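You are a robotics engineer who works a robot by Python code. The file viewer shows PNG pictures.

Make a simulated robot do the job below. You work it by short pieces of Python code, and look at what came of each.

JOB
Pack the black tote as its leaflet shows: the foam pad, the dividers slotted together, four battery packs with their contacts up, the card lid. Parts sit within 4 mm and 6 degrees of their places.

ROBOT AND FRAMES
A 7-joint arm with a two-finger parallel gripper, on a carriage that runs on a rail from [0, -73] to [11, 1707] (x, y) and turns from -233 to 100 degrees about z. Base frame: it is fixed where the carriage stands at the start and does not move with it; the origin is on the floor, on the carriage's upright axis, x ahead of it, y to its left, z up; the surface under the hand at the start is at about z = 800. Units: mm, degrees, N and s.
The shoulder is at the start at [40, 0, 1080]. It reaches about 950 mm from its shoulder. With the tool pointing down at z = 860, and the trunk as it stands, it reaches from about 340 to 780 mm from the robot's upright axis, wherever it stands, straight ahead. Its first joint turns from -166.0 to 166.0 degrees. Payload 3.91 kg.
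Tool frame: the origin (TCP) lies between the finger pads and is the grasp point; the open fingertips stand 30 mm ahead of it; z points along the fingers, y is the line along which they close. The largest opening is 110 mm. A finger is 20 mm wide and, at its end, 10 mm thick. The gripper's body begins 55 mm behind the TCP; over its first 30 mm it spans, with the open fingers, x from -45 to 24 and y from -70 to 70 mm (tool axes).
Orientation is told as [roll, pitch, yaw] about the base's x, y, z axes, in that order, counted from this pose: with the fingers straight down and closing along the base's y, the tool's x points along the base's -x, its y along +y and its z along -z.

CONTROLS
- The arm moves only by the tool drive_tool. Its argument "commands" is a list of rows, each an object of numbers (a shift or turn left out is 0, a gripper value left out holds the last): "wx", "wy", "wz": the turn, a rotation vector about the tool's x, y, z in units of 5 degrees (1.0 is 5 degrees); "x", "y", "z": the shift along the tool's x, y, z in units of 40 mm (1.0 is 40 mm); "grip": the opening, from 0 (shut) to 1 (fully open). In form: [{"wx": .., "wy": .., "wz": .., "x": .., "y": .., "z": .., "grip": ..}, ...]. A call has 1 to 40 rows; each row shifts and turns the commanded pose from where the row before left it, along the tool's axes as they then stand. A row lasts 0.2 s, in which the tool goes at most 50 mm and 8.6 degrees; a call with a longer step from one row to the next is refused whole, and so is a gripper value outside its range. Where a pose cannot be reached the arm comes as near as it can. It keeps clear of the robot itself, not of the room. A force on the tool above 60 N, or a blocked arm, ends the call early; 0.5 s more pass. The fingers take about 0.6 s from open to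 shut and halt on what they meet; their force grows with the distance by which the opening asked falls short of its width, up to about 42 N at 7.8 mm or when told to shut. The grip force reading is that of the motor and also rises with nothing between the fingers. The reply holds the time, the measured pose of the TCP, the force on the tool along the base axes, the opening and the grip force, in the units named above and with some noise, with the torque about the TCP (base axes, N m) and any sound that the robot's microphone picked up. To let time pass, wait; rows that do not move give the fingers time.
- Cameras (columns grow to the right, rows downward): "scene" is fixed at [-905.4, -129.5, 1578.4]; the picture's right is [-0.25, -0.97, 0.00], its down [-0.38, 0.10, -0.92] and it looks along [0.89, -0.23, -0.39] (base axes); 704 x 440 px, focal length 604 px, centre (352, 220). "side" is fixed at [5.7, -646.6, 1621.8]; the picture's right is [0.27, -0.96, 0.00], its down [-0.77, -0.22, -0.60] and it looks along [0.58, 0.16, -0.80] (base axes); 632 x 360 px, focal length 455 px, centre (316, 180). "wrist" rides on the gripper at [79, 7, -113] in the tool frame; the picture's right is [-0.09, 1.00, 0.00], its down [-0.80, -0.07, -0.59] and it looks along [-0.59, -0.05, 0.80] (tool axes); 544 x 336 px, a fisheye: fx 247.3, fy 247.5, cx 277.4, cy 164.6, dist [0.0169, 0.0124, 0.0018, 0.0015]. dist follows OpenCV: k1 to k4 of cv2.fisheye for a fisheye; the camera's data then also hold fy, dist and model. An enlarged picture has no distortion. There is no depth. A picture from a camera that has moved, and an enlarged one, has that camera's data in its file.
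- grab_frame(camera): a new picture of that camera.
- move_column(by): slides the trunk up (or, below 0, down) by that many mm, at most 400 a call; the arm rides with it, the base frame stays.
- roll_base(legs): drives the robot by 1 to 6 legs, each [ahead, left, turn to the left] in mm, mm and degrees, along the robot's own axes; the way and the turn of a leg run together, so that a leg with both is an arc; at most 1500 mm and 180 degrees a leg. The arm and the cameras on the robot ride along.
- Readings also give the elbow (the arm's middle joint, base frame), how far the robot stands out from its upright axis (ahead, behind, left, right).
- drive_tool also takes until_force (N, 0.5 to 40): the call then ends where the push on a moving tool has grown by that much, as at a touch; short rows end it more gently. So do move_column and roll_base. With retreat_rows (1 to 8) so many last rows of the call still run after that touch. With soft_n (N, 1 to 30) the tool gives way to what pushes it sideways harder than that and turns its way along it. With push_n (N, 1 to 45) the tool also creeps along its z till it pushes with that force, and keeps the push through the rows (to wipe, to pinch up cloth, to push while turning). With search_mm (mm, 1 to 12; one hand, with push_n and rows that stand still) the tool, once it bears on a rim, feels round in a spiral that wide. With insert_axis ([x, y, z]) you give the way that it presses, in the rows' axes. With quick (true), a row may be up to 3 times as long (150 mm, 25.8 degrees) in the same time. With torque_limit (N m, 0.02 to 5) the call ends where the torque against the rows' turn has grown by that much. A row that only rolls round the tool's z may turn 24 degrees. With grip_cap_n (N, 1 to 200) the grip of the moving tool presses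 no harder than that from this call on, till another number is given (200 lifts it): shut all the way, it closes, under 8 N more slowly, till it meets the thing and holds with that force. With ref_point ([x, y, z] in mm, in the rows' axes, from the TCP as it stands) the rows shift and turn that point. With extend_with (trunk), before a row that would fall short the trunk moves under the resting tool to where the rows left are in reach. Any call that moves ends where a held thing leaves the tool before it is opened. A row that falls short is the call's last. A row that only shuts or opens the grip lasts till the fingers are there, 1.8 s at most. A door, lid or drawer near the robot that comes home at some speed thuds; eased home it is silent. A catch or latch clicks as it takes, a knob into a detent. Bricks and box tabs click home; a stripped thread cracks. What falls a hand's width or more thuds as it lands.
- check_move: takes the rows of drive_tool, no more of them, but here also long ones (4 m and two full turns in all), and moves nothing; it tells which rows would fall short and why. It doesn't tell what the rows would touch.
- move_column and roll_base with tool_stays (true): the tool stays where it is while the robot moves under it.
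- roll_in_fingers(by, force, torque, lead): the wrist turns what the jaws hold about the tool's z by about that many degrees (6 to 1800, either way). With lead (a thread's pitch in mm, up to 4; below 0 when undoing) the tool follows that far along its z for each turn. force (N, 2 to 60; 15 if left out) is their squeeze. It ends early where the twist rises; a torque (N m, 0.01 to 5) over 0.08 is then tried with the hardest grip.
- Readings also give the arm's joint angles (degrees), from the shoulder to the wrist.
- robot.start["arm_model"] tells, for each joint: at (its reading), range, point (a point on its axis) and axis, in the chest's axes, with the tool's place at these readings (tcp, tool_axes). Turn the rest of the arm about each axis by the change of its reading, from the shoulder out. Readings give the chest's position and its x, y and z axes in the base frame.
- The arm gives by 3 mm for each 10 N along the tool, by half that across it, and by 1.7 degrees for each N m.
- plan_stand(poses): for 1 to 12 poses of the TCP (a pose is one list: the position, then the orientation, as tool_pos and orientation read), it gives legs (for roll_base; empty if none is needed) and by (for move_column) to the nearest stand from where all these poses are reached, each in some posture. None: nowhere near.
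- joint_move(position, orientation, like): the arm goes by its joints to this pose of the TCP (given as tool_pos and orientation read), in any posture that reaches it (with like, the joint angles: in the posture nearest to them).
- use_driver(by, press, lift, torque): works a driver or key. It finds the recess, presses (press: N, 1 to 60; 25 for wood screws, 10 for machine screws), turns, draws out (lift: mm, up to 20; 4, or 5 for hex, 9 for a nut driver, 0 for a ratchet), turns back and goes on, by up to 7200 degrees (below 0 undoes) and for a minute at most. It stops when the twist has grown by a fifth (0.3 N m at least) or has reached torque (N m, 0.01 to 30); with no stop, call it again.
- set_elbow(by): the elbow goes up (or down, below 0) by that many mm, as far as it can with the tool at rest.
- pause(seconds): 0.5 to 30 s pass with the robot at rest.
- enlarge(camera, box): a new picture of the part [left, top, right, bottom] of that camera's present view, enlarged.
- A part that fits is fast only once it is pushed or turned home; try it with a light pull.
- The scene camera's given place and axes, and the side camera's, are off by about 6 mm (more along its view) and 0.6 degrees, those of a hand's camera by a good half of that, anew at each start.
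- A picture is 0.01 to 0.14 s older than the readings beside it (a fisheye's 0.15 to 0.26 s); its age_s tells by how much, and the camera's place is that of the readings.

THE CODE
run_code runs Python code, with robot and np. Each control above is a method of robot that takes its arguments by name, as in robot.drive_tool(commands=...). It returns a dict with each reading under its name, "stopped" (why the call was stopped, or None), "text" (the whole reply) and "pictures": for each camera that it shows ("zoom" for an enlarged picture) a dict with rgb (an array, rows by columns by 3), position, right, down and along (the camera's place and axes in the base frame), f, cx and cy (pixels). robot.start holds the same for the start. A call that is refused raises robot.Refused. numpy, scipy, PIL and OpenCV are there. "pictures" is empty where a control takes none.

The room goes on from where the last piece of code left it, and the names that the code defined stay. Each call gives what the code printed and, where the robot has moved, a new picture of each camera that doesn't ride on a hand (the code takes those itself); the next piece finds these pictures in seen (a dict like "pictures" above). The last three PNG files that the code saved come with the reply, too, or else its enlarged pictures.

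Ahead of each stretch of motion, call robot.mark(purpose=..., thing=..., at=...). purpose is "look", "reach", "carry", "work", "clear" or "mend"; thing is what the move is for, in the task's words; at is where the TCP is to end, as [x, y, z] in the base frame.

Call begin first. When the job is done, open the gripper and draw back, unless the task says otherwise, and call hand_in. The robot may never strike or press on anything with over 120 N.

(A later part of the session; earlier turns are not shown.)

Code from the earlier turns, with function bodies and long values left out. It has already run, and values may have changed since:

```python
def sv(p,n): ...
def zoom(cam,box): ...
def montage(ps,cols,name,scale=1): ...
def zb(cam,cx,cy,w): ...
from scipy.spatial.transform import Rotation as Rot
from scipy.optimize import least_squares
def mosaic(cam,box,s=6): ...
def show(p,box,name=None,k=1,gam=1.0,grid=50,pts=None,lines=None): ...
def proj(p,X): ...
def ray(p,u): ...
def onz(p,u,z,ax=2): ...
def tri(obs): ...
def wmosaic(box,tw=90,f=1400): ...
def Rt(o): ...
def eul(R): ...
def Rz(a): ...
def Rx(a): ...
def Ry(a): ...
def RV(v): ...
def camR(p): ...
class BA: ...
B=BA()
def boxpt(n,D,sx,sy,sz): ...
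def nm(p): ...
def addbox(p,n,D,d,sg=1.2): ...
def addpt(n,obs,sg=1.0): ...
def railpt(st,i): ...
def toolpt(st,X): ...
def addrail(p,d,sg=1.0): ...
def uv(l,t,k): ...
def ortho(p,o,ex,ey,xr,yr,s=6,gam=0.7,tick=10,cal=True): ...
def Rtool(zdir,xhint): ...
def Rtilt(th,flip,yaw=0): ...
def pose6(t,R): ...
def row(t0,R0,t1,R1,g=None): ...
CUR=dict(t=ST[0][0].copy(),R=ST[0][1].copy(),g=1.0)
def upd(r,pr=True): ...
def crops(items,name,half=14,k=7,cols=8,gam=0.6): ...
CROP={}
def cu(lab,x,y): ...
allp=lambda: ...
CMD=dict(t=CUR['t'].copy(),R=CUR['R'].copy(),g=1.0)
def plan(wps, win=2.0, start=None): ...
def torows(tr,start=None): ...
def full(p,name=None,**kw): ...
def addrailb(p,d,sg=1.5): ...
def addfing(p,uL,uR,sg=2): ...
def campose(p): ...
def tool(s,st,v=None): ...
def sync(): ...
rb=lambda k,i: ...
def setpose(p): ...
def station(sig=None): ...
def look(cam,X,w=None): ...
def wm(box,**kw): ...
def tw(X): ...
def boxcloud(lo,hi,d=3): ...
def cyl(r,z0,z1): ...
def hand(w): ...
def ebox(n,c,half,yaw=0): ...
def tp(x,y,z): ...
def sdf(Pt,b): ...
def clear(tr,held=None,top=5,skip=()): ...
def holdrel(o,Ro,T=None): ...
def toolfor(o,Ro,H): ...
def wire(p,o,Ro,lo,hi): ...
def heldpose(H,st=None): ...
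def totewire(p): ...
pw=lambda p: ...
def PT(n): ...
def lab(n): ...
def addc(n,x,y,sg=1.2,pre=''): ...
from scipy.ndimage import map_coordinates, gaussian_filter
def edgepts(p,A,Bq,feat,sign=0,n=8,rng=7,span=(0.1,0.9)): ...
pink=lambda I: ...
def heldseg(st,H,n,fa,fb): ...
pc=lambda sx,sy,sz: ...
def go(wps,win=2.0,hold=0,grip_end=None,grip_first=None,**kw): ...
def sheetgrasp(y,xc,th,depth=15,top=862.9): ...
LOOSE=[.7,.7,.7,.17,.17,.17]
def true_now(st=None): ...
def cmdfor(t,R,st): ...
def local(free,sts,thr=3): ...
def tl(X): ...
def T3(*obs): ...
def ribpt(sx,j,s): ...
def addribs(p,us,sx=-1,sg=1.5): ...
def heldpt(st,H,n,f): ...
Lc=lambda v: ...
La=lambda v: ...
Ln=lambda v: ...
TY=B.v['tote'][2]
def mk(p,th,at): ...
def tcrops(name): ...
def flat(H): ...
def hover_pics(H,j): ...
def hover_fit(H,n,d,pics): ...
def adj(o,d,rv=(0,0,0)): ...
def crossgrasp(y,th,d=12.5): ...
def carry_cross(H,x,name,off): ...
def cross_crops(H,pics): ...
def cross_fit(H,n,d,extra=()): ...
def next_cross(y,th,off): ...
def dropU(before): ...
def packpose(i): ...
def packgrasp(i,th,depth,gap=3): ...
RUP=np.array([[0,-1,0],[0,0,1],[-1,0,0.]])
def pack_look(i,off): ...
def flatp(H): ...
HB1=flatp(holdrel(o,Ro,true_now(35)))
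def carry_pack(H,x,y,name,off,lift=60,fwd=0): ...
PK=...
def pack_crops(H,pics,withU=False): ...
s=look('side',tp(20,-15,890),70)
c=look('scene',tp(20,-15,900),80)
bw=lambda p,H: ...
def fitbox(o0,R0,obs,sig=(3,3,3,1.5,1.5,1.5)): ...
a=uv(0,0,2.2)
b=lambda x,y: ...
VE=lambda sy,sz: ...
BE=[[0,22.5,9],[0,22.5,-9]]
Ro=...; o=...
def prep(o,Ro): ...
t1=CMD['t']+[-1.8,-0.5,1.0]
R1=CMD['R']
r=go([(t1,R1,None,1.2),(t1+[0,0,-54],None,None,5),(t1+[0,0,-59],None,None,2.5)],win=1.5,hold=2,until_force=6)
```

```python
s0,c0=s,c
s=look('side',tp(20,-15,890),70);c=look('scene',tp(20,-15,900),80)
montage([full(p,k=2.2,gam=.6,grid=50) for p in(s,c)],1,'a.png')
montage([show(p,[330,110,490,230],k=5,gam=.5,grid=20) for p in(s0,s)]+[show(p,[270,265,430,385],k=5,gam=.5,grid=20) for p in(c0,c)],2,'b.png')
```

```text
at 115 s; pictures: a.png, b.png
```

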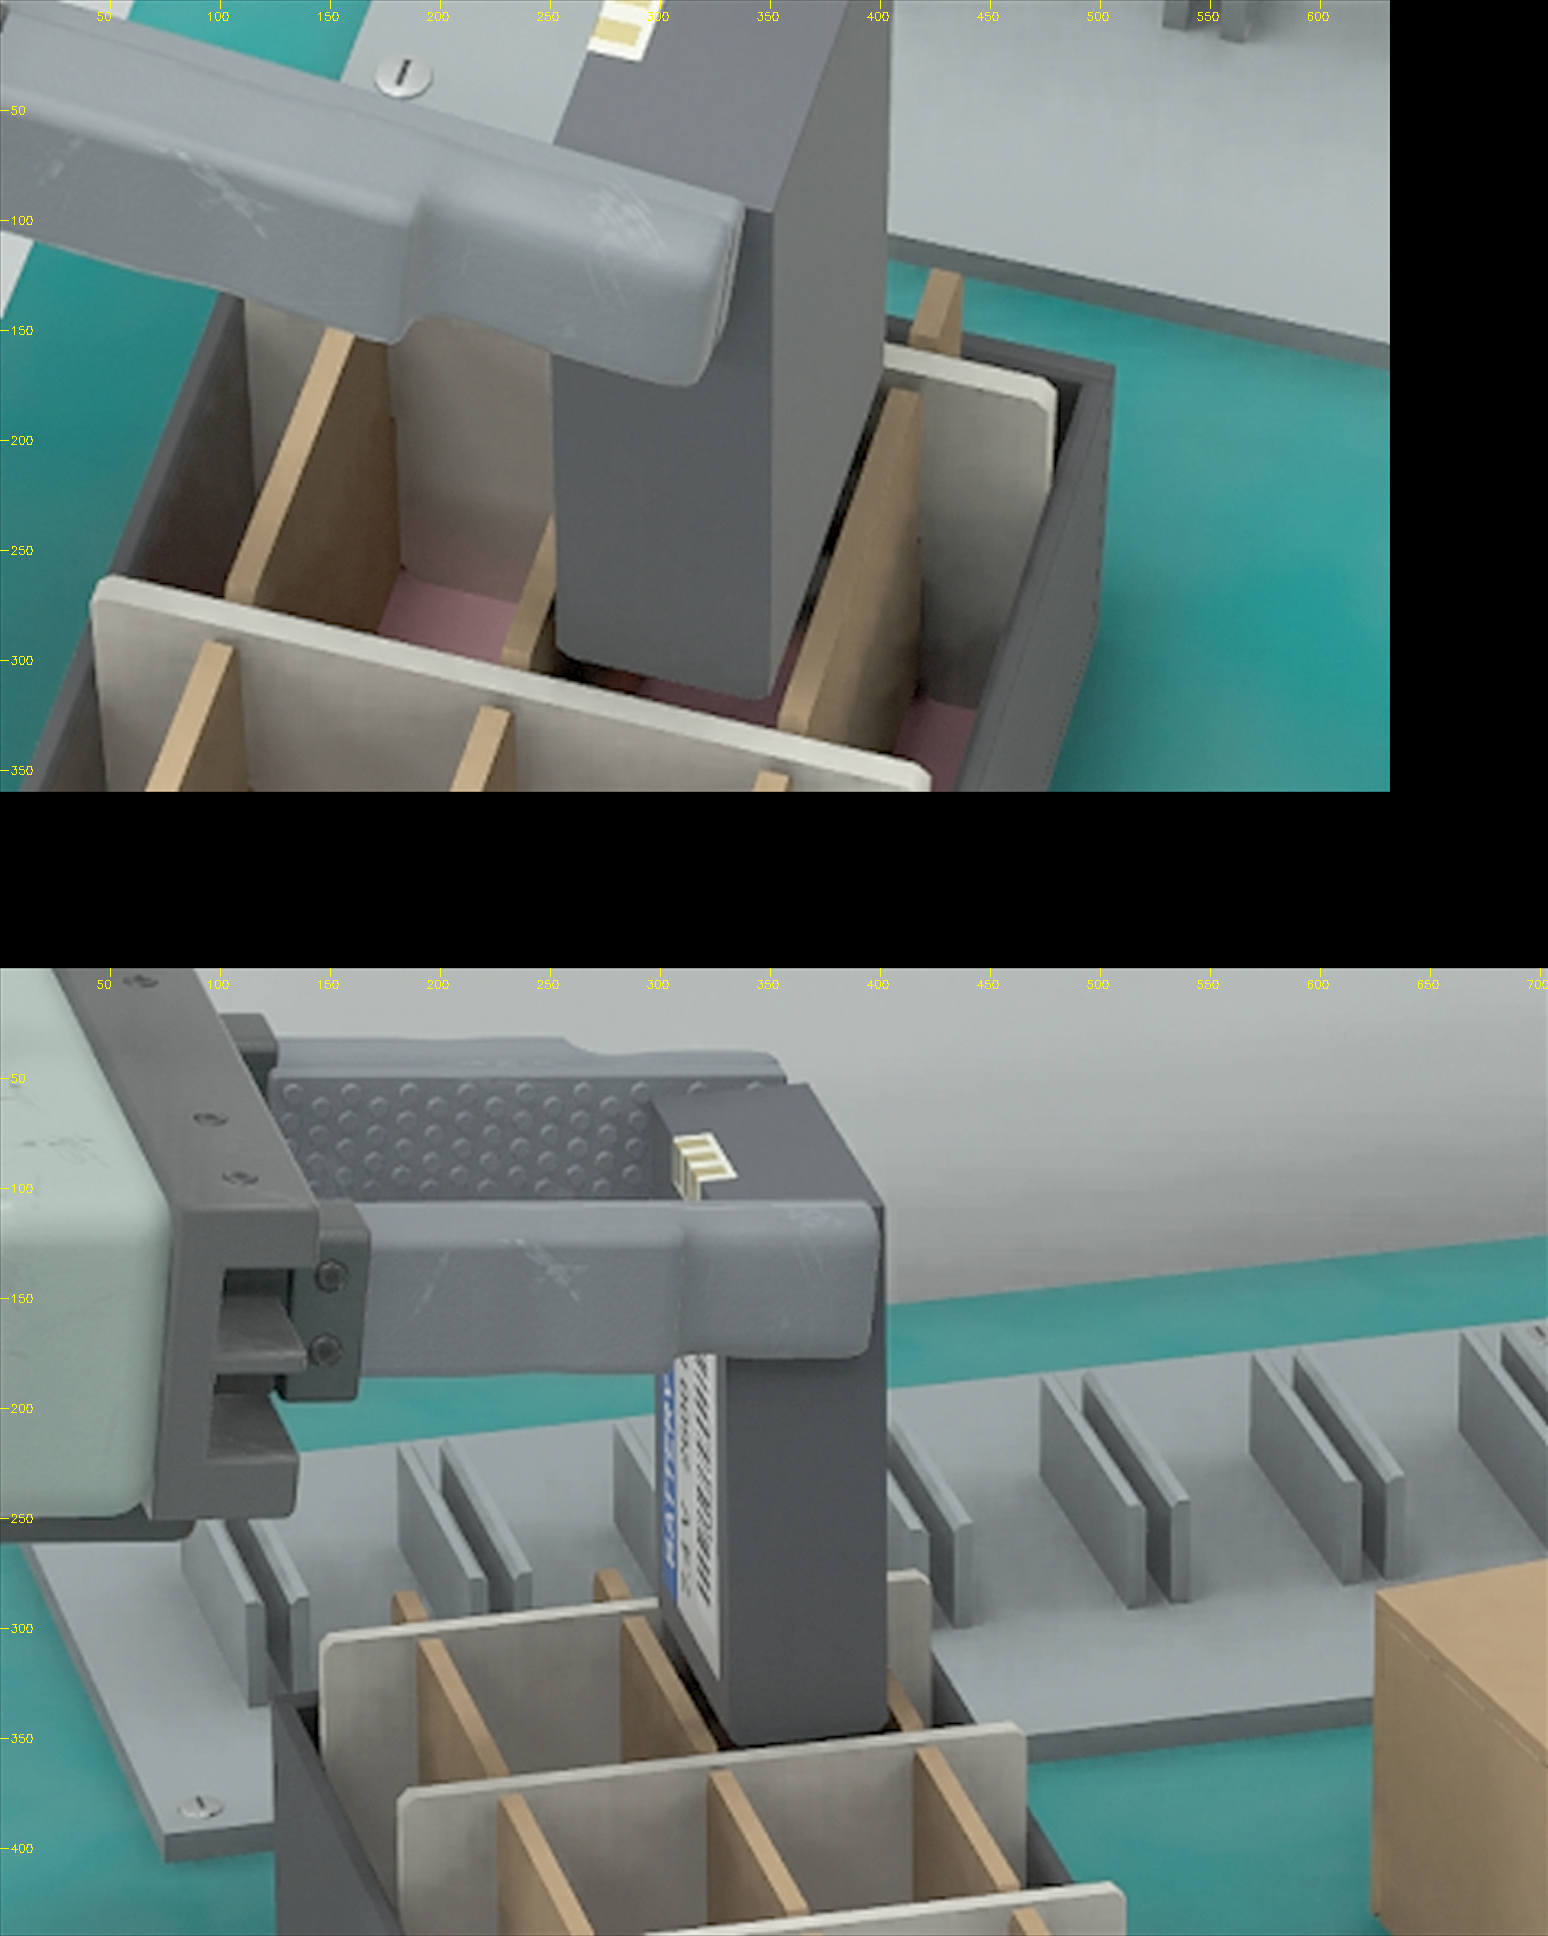

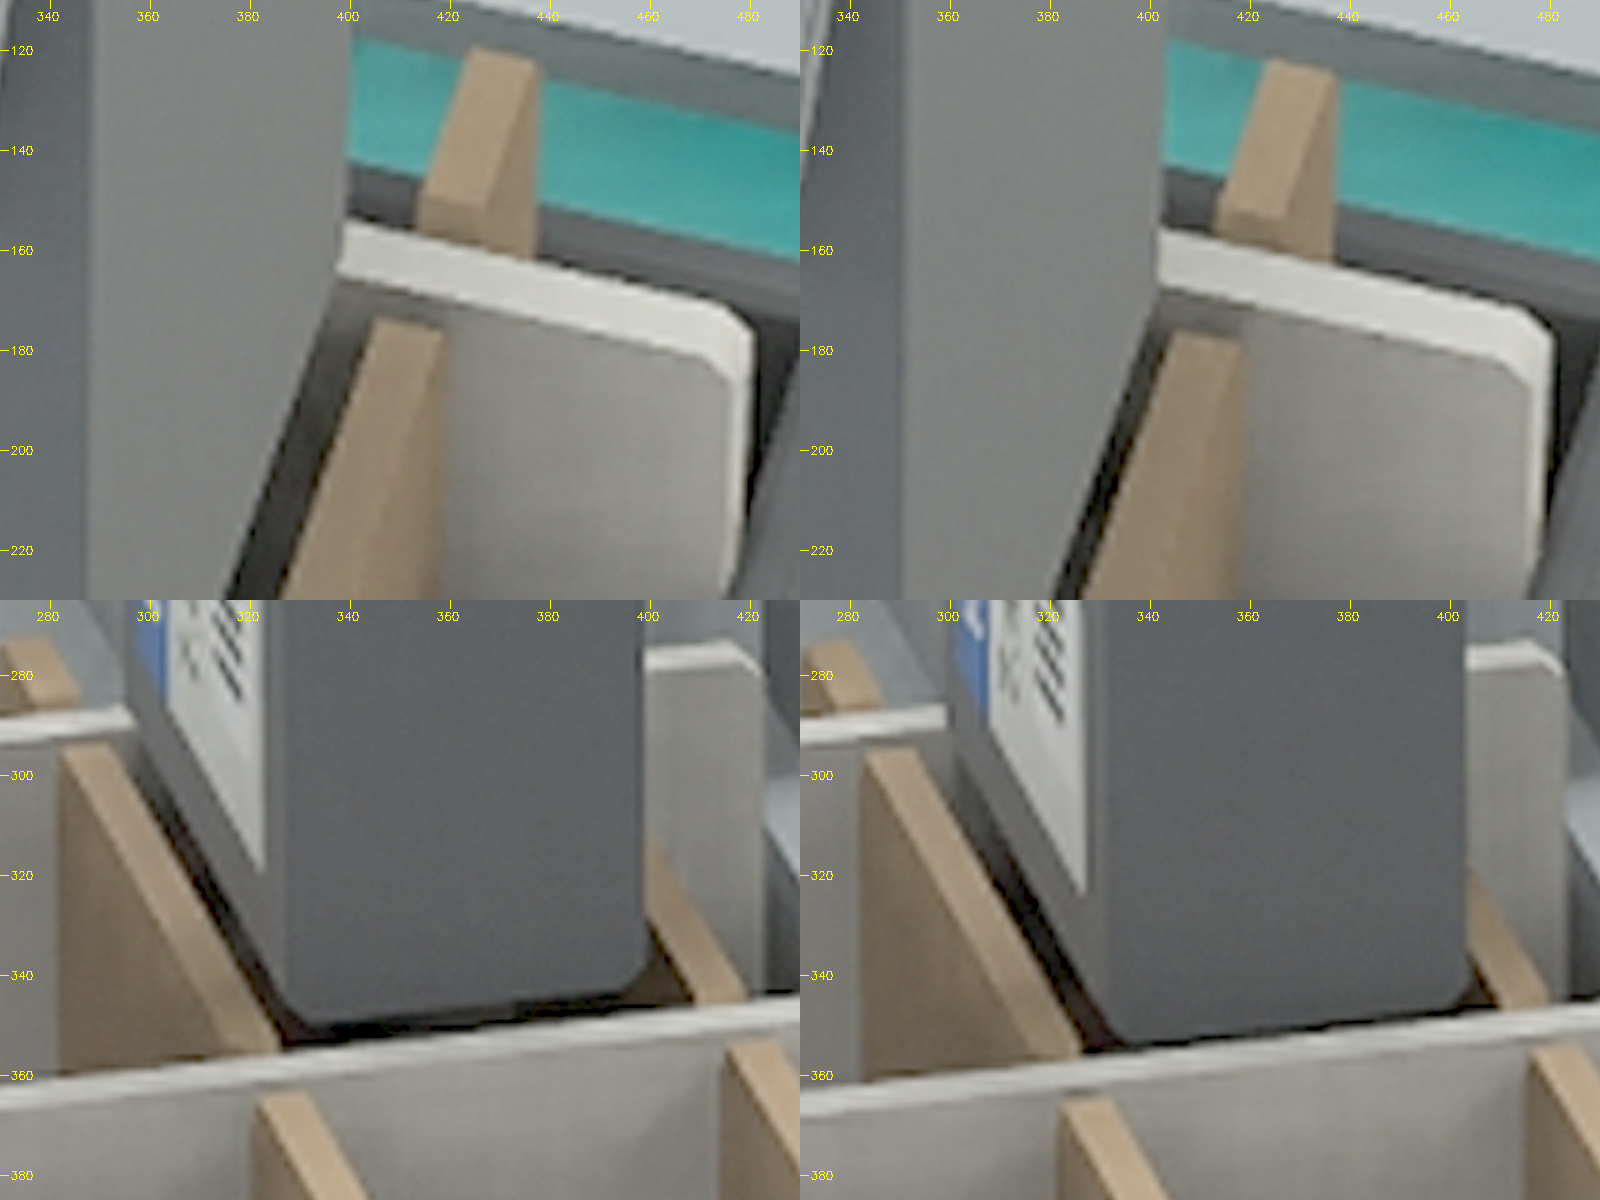

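```python
print('tnr before',T3((s0,a(768,191)),(c0,b(874,1197))),'now',T3((s,a(773,211)),(c,b(884,1207))))
s2=look('side',tp(26,-15,935),70);c2=look('scene',tp(26,-15,935),80)
gray=lambda I:I.mean(2)
def prof(p,x,zs,y=(-20,-11),ax='z',z=863.7):
    q=B.cam(p);out=[]
    for v in zs:
        X=np.array([tp(x,yy,v) if ax=='z' else tp(v,yy,z) for yy in np.linspace(*y,15)]);U=proj(q,X)-.5
        out.append(map_coordinates(gray(p['rgb'].astype(float)),[U[:,1],U[:,0]],order=1).mean())
    return np.array(out)
def edges(p,xs,**kw):
    f=prof(p,0,xs,ax='x',**kw);g=gaussian_filter(np.gradient(f),3);i=[j for j in range(1,len(g)-1) if abs(g[j])>abs(g[j-1]) and abs(g[j])>=abs(g[j+1]) and abs(g[j])>0.12*abs(g).max()]
    return [(round(float(xs[j]),2),round(float(g[j]),1)) for j in i]
for nme,p in(('s0',s0),('s',s),('c0',c0),('c',c)):
    print(nme,'mid',edges(p,np.arange(-6,10,.05)),'far',edges(p,np.arange(46,58,.05),y=(-41,-34)),edges(p,np.arange(46,58,.05),y=(6,22)))
o1=tp(25.4,-15.9,863.3)
crops([(q+n,p,o1+Ro@PK[n]) for q,p in(('s',s2),('c',c2)) for n in list(PK)[:3]],'a.png',half=20,k=8,cols=3)
```

```text
tnr before [  5.2  -25.96 943.93   0.11] now [  3.63 -26.94 942.99   0.07]
s0 mid [(-2.35, 4.2), (0.8, -10.6), (4.9, 1.9)] far [(49.65, 6.6), (52.75, -10.0), (56.4, 2.6)] [(46.2, 0.4), (47.7, 0.1), (49.45, 0.1), (51.35, 0.1), (51.8, 0.1), (52.95, 0.1), (54.0, 0.1), (55.4, 0.1), (57.4, 0.3)]
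s mid [(-3.25, 3.7), (-0.1, -10.2), (3.0, 2.0)] far [(49.35, 6.6), (52.5, -10.0), (56.4, 2.7)] [(51.2, 0.1), (53.4, 0.2), (54.3, 0.2), (55.15, 0.4), (56.3, 0.6), (56.9, 0.5), (57.8, 0.6)]
c0 mid [(-2.25, 1.4), (0.95, -4.5), (4.85, 0.9)] far [(49.55, 1.2), (51.0, -0.3), (52.45, -1.2)] [(49.95, 3.5), (53.15, -3.8)]
c mid [(-3.1, 1.3), (0.15, -4.6), (1.75, 1.1)] far [(47.45, -0.1), (49.25, 0.6), (50.9, -0.2), (52.9, -0.6)] [(49.75, 3.6), (53.0, -3.9)]
at 115 s; pictures: a.png
```

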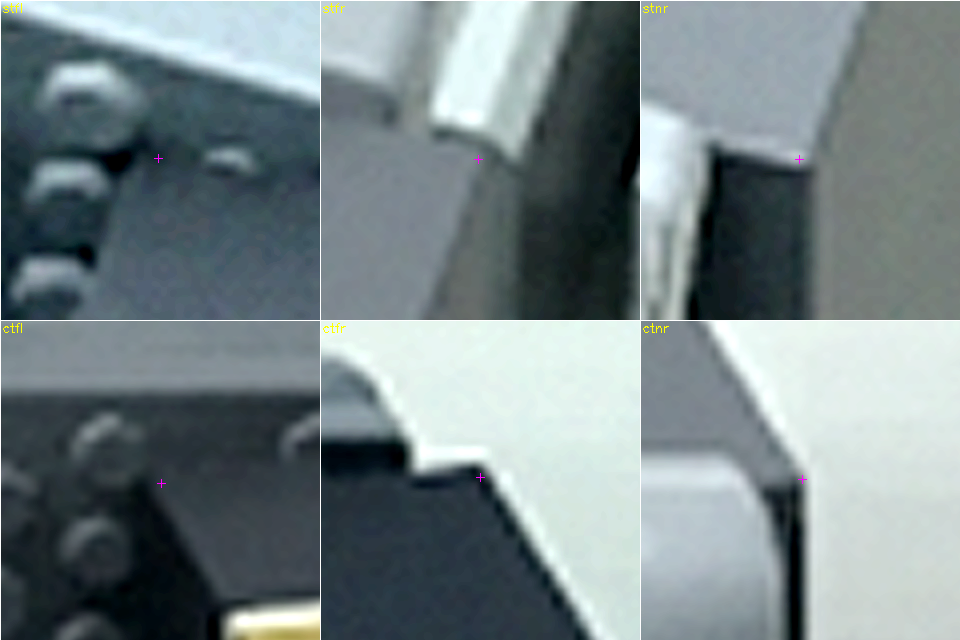

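```python
t1=CMD['t']+[-1.4,0.4,1.5];R1=CMD['R']
r=go([(CMD['t']+[0,0,1.5],R1,None,1.5),(t1,R1,None,1.0),(t1+[0,0,-4],None,None,2),(t1+[0,0,-54],None,None,5),(t1+[0,0,-59.2],None,None,2.5)],win=1.2,hold=2,until_force=6)
if r['stopped']: CMD.update(t=np.array([t1[0],t1[1],CUR['t'][2]]),R=R1)
k=station(LOOSE)
montage([full(p) for p in(look('side',tp(0,0,860),130),look('scene',tp(0,30,860)))],2,'a.png')
```

```text
t 119.2 pos [561.8, -479.6, 882.6] ori [-3.0, 84.3, 86.1] F [0.3, 0.2, -1.0] M [0.01, -0.03, 0.01] w 44.3 gf 42.3 q [-52.8, 77.6, -45.4, 86.7, -67.2, 44.5, -30.1] stop None {'mean force': [0.26, 0.29, -1.47], "joints allow a turn about the tool's z of": [260.0, -140.0]}
  rows 20 at [ 561.43 -479.66  882.63] meas-cmd [-1.04 -0.84  0.8   0.16 -0.26 -0.1 ]
at 119 s; pictures: scene, side, a.png
```

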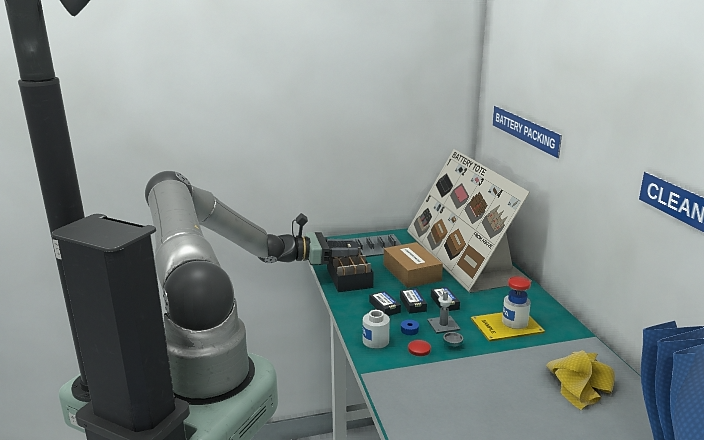

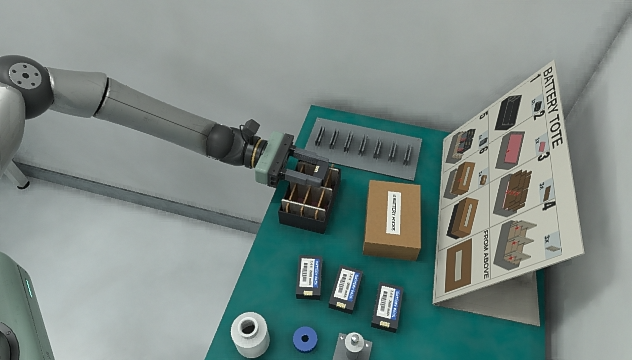

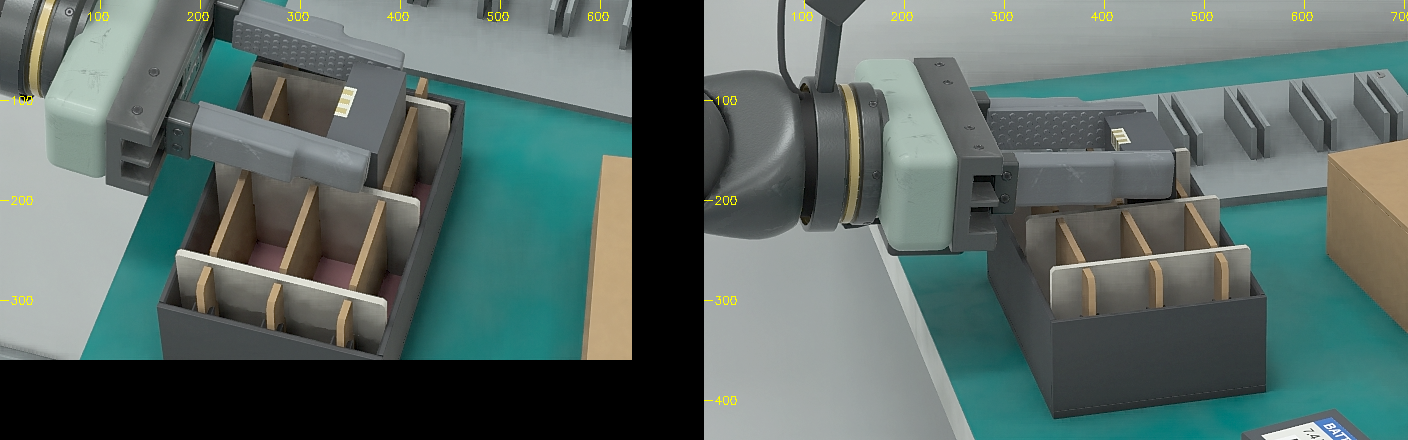

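```python
ebox('B1',tp(24.7,-15.6,845.8),[22.6,11.2,40.1],TY)
def next_pack(i,th,d,w,off):
    t0=CMD['t'].copy();tG,RG=packgrasp(i,th,d);tG=tG-off
    mk('clear','battery pack',t0+[0,0,40]);r=go([],grip_first=55)
    mk('reach','battery pack',tG)
    wps=[(np.r_[t0[:2],928],None,55,18),(tG+[0,0,100],RG,w,36,8),(tG+[0,0,26],RG,w,26)]
    cl=clear(plan(wps)[2:]);print(cl);assert cl[0][1]>2
    r=go(wps,hold=2);pack_look(i,off)
next_pack(2,9,11.5,54,np.array([0,0,-0.7]))
```

```text
t 119.8 pos [561.9, -479.6, 882.8] ori [1.7, 84.2, 91.2] F [-0.5, 0.7, -0.4] M [0.02, 0.05, 0.01] w 55.2 gf 0.0 q [-52.7, 77.5, -45.2, 86.6, -67.2, 44.5, -30.7] stop None {'mean force': [-0.24, 0.22, -0.7], "joints allow a turn about the tool's z of": [260.0, -140.0]}
  rows 1 at [ 561.81 -479.49  882.17] meas-cmd [-0.66 -0.67  0.35  0.25  0.18 -0.01]
[(('fm', 'p3'), 8.0), (('fp', 'p2'), 9.8), (('fm', 'p2'), 9.8), (('fm', 'B1'), 17.7), (('fp', 'B1'), 19.4)]
t 124.7 pos [321.9, -544.2, 860.6] ori [0.2, -9.1, 12.4] F [-0.6, 0.6, 0.1] M [0.0, 0.01, -0.01] w 55.2 gf 0.1 q [23.8, 42.6, 6.5, 102.4, 7.9, 32.9, -79.2] stop None {'mean force': [-0.04, 0.03, -0.42], "joints allow a turn about the tool's z of": [290.0, -150.0]}
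  rows 24 at [ 322.38 -543.59  860.3 ] meas-cmd [-0.14 -0.94  0.78  0.16  0.06  0.01]
40
at 125 s; pictures: scene, side, b.png, a.png
```

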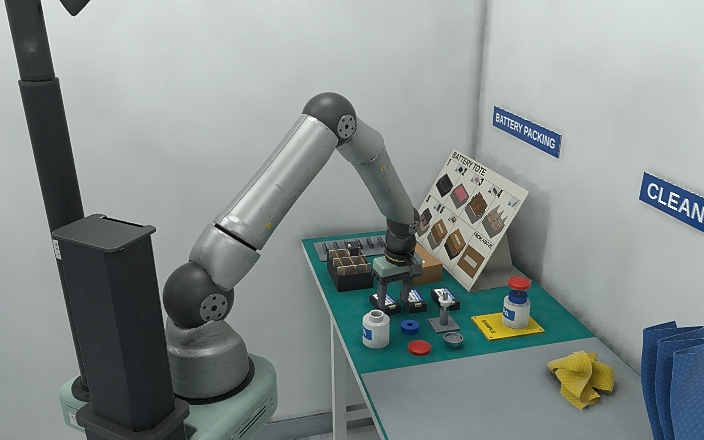

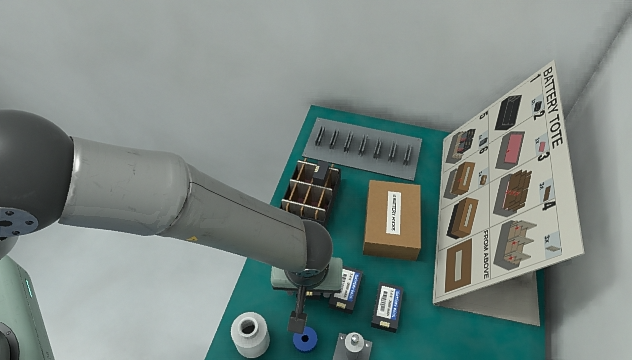

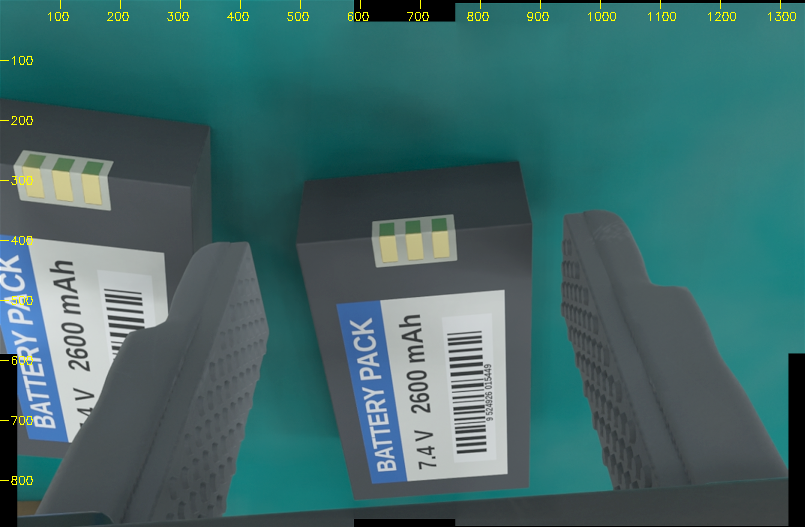

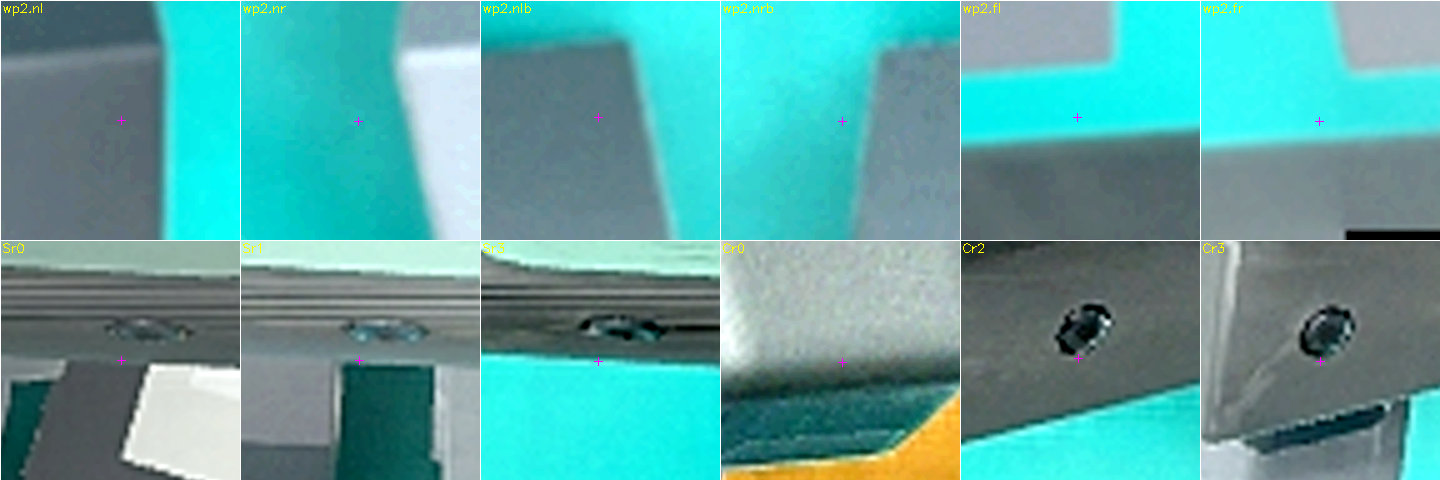

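```python
def pack_fit(i,d):
    k=CUR['st']
    for key,u in d.items():
        if key[0] in 'SC': addrail(CROP[key][0],{int(key[2]):cu(key,*u)},1.2)
        else: addc(('p%d'%i,key),*u,1.5,pre='w')
    local(['st%d'%k],[k],thr=4)
def tipin(i):
    t,R=true_now();o,Ro=packpose(i)
    for X in([10,0,30],[-10,0,30]): print('tip corner in pack',Ro.T@(t+R@X-o)+[80,0,11.1])
pack_fit(2,{'nl':(165,52),'nr':(397,55),'nlb':(629,36),'nrb':(877,49),'fl':(1115,62),'fr':(1349,74),'Sr0':(149,330),'Sr1':(385,331),'Sr3':(622,328),'Cr2':(1083,329),'Cr3':(1327,331)})
tG,RG=cmdfor(*packgrasp(2,9,11.5),40);tG=tG+[0,0.4,0]
print(clear([(*packgrasp(2,9,11.5),52/110)]))
r=go([(tG+[0,0,22],RG,51.8,4),(tG,RG,51.8,7)],win=1.5,hold=2,until_force=6)
assert not r['stopped']
pack_look(2,B.v['st40'][:3].copy())
```

```text
cost 4.358189165282813 n 28
st40 [ 1.48 -0.87  0.43  0.16  0.13 -0.07] +- [0.2  0.09 0.29 0.09 0.08 0.09]
[(('fm', 'p3'), 2.4), (('fp', 'table'), 3.0), (('fm', 'table'), 3.0), (('fm', 'p2'), 3.5), (('fp', 'p2'), 3.5)]
t 126.7 pos [319.9, -542.5, 833.0] ori [0.2, -9.1, 12.4] F [-0.5, -0.8, -0.1] M [0.04, 0.03, 0.02] w 52.3 gf 0.1 q [24.0, 45.6, 6.8, 102.5, 7.8, 29.8, -79.6] stop None {'mean force': [0.08, -0.2, -0.05], "joints allow a turn about the tool's z of": [290.0, -150.0]}
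  rows 8 at [ 320.67 -542.21  832.73] meas-cmd [-0.36 -0.84  0.35  0.33  0.09 -0.09]
41
at 127 s; pictures: scene, side, b.png, a.png
```

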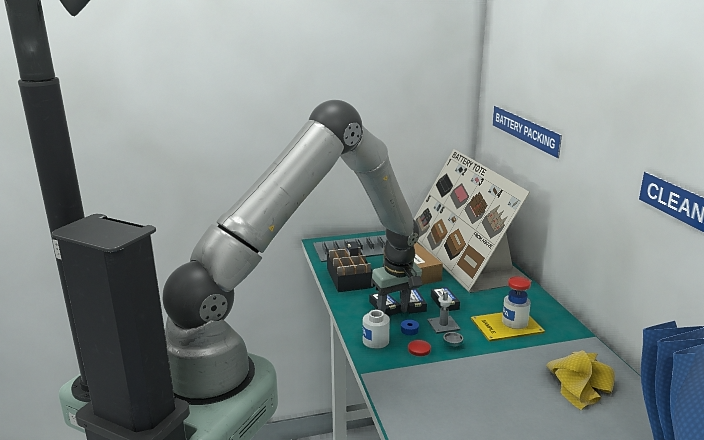

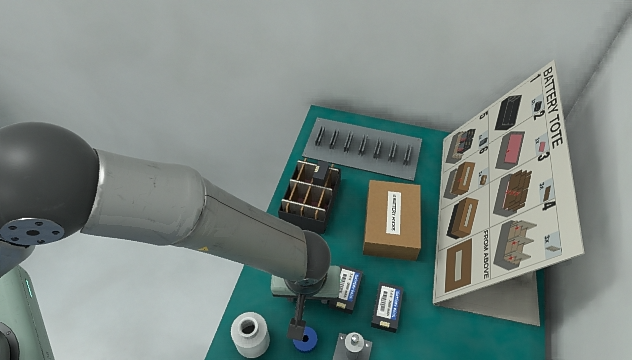

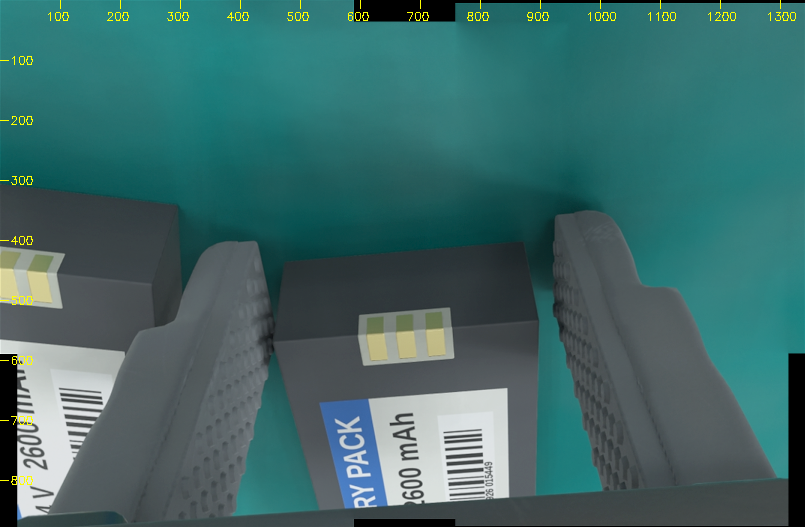

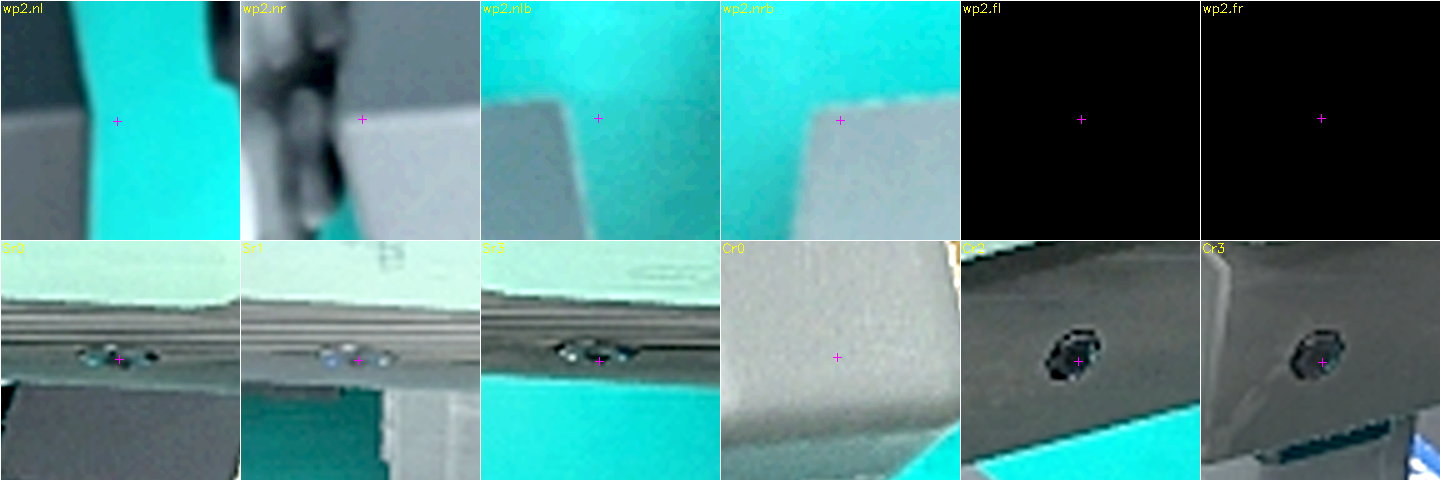

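```python
pack_fit(2,{'nl':(91,109),'nr':(337,118),'nlb':(563,98),'nrb':(812,108),'Sr0':(119,355),'Sr1':(357,356),'Sr3':(596,351),'Cr2':(1073,355),'Cr3':(1317,355)});tipin(2)
def yedges(p,ys,x,z=863.7):
    q=B.cam(p);I=gray(p['rgb'].astype(float));f=[]
    for v in ys:
        U=proj(q,np.array([tp(xx,v,z) for xx in np.linspace(*x,15)]))-.5;f.append(map_coordinates(I,[U[:,1],U[:,0]],order=1).mean())
    g=gaussian_filter(np.gradient(f),3);i=[j for j in range(1,len(g)-1) if abs(g[j])>abs(g[j-1]) and abs(g[j])>=abs(g[j+1]) and abs(g[j])>0.25*abs(g).max()]
    return [(round(float(ys[j]),2),round(float(g[j]),1)) for j in i]
def cells():
    s=look('side',tp(0,0,862),115)
    for x in(-53,-1,51): print('x',x,[edges(s,np.arange(x-4,x+4,.05),y=y) for y in((-24,-6),(6,24))])
    for y in(-30,0,30): print('y',y,[yedges(s,np.arange(y-4,y+4,.05),x=x) for x in((-44,-14),(10,40))])
    return s
s=cells();full(s,'a.png',k=2)
```

```text
cost 2.706213686525073 n 24
st41 [ 1.65 -0.37  0.59  0.29  0.09 -0.06] +- [0.22 0.08 0.29 0.11 0.11 0.14]
tip corner in pack [-7.85  0.91  3.15]
tip corner in pack [11.9   0.91  6.31]
x -53 [[(-55.7, 9.5), (-52.5, -13.7)], [(-55.5, 9.9), (-52.25, -14.5)]]
x -1 [[(-3.3, 6.1), (-0.05, -10.3)], [(-3.1, 9.2), (0.1, -13.8)]]
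x 51 [[(47.75, -0.1), (48.3, 0.1), (49.25, -0.0), (49.8, 0.0), (50.75, -0.0), (51.4, 0.0), (52.0, -0.0), (52.75, 0.0), (53.5, -0.0), (54.0, 0.0), (54.65, -0.0)], [(49.55, 10.0), (52.75, -13.4)]]
y -30 [[(-32.2, 7.7), (-29.05, -8.1)], [(-32.3, 1.7), (-29.2, -3.8)]]
y 0 [[(-2.3, 9.4), (0.85, -8.4)], [(0.2, 1.1), (1.15, -4.5)]]
y 30 [[(27.85, 9.8), (31.0, -9.4)], [(27.75, 9.8), (30.9, -8.5)]]
at 127 s; pictures: a.png
```

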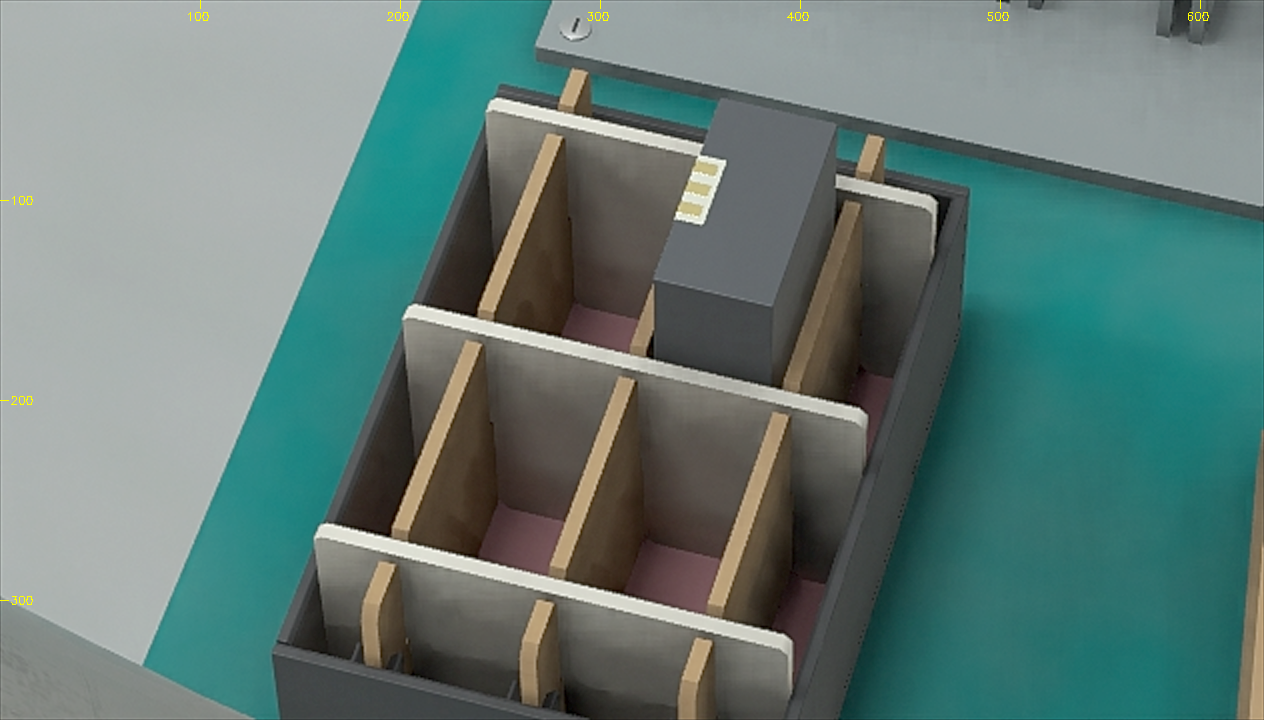

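```python
r=go([],grip_end=0);assert 40<r['gripper_width']<47
HB2=flatp(holdrel(*packpose(2),true_now(41)));print(HB2[0])
pics=carry_pack(HB2,-27.9,-15.7,'p2',np.array([2.2,1.0,0.2]),lift=70)
def pack_hover(H):
    o,Ro=heldpose(H);s=look('side',o+[0,0,45],80);c=look('scene',o+[0,0,40],70)
    it=[(q+n,p,o+Ro@PK[n]) for q,p in(('s',s),('c',c)) for n in list(PK)[:3]]+[(q+n,p,o+Ro@X) for q,p in(('s',s),('c',c)) for n,X in(('vl',[-8,22.5,11.05]),('bb',[0,22.5,0]),('vr',[-8,22.5,-11.05]))]
    crops(it,'a.png',half=15,k=8,cols=6)
pack_hover(HB2)
```

```text
t 127.7 pos [319.8, -542.6, 833.0] ori [0.1, -9.2, 12.4] F [0.5, 1.0, 0.1] M [-0.02, -0.04, -0.03] w 44.2 gf 42.4 q [24.1, 45.6, 6.9, 102.6, 7.8, 29.8, -79.7] stop None {'mean force': [-0.08, 0.13, 0.14], "joints allow a turn about the tool's z of": [290.0, -150.0]}
  rows 1 at [ 320.59 -542.31  832.75] meas-cmd [-0.44 -0.93  0.37  0.33  0.01 -0.09]
[-78.01   0.    35.99]
[(('held', 'TW3'), 6.8), (('held', 'TL3'), 6.8), (('held', 'TL2'), 7.9), (('held', 'TW1'), 8.6), (('held', 'B1'), 9.6)] every row is in reach
t 132.9 pos [510.7, -479.7, 954.1] ori [-1.1, 80.9, 88.4] F [-0.5, -0.5, -1.4] M [0.04, -0.01, 0.01] w 44.2 gf 41.8 q [-58.4, 67.2, -52.0, 102.4, -73.2, 35.6, -27.3] stop None {'mean force': [-0.13, -0.1, -1.49], "joints allow a turn about the tool's z of": [300.0, -140.0]}
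  rows 26 at [ 510.2  -479.67  953.28] meas-cmd [-0.17 -0.86  0.07 -0.03 -0.21  0.11]
42
at 133 s; pictures: scene, side, c.png, b.png, a.png
```

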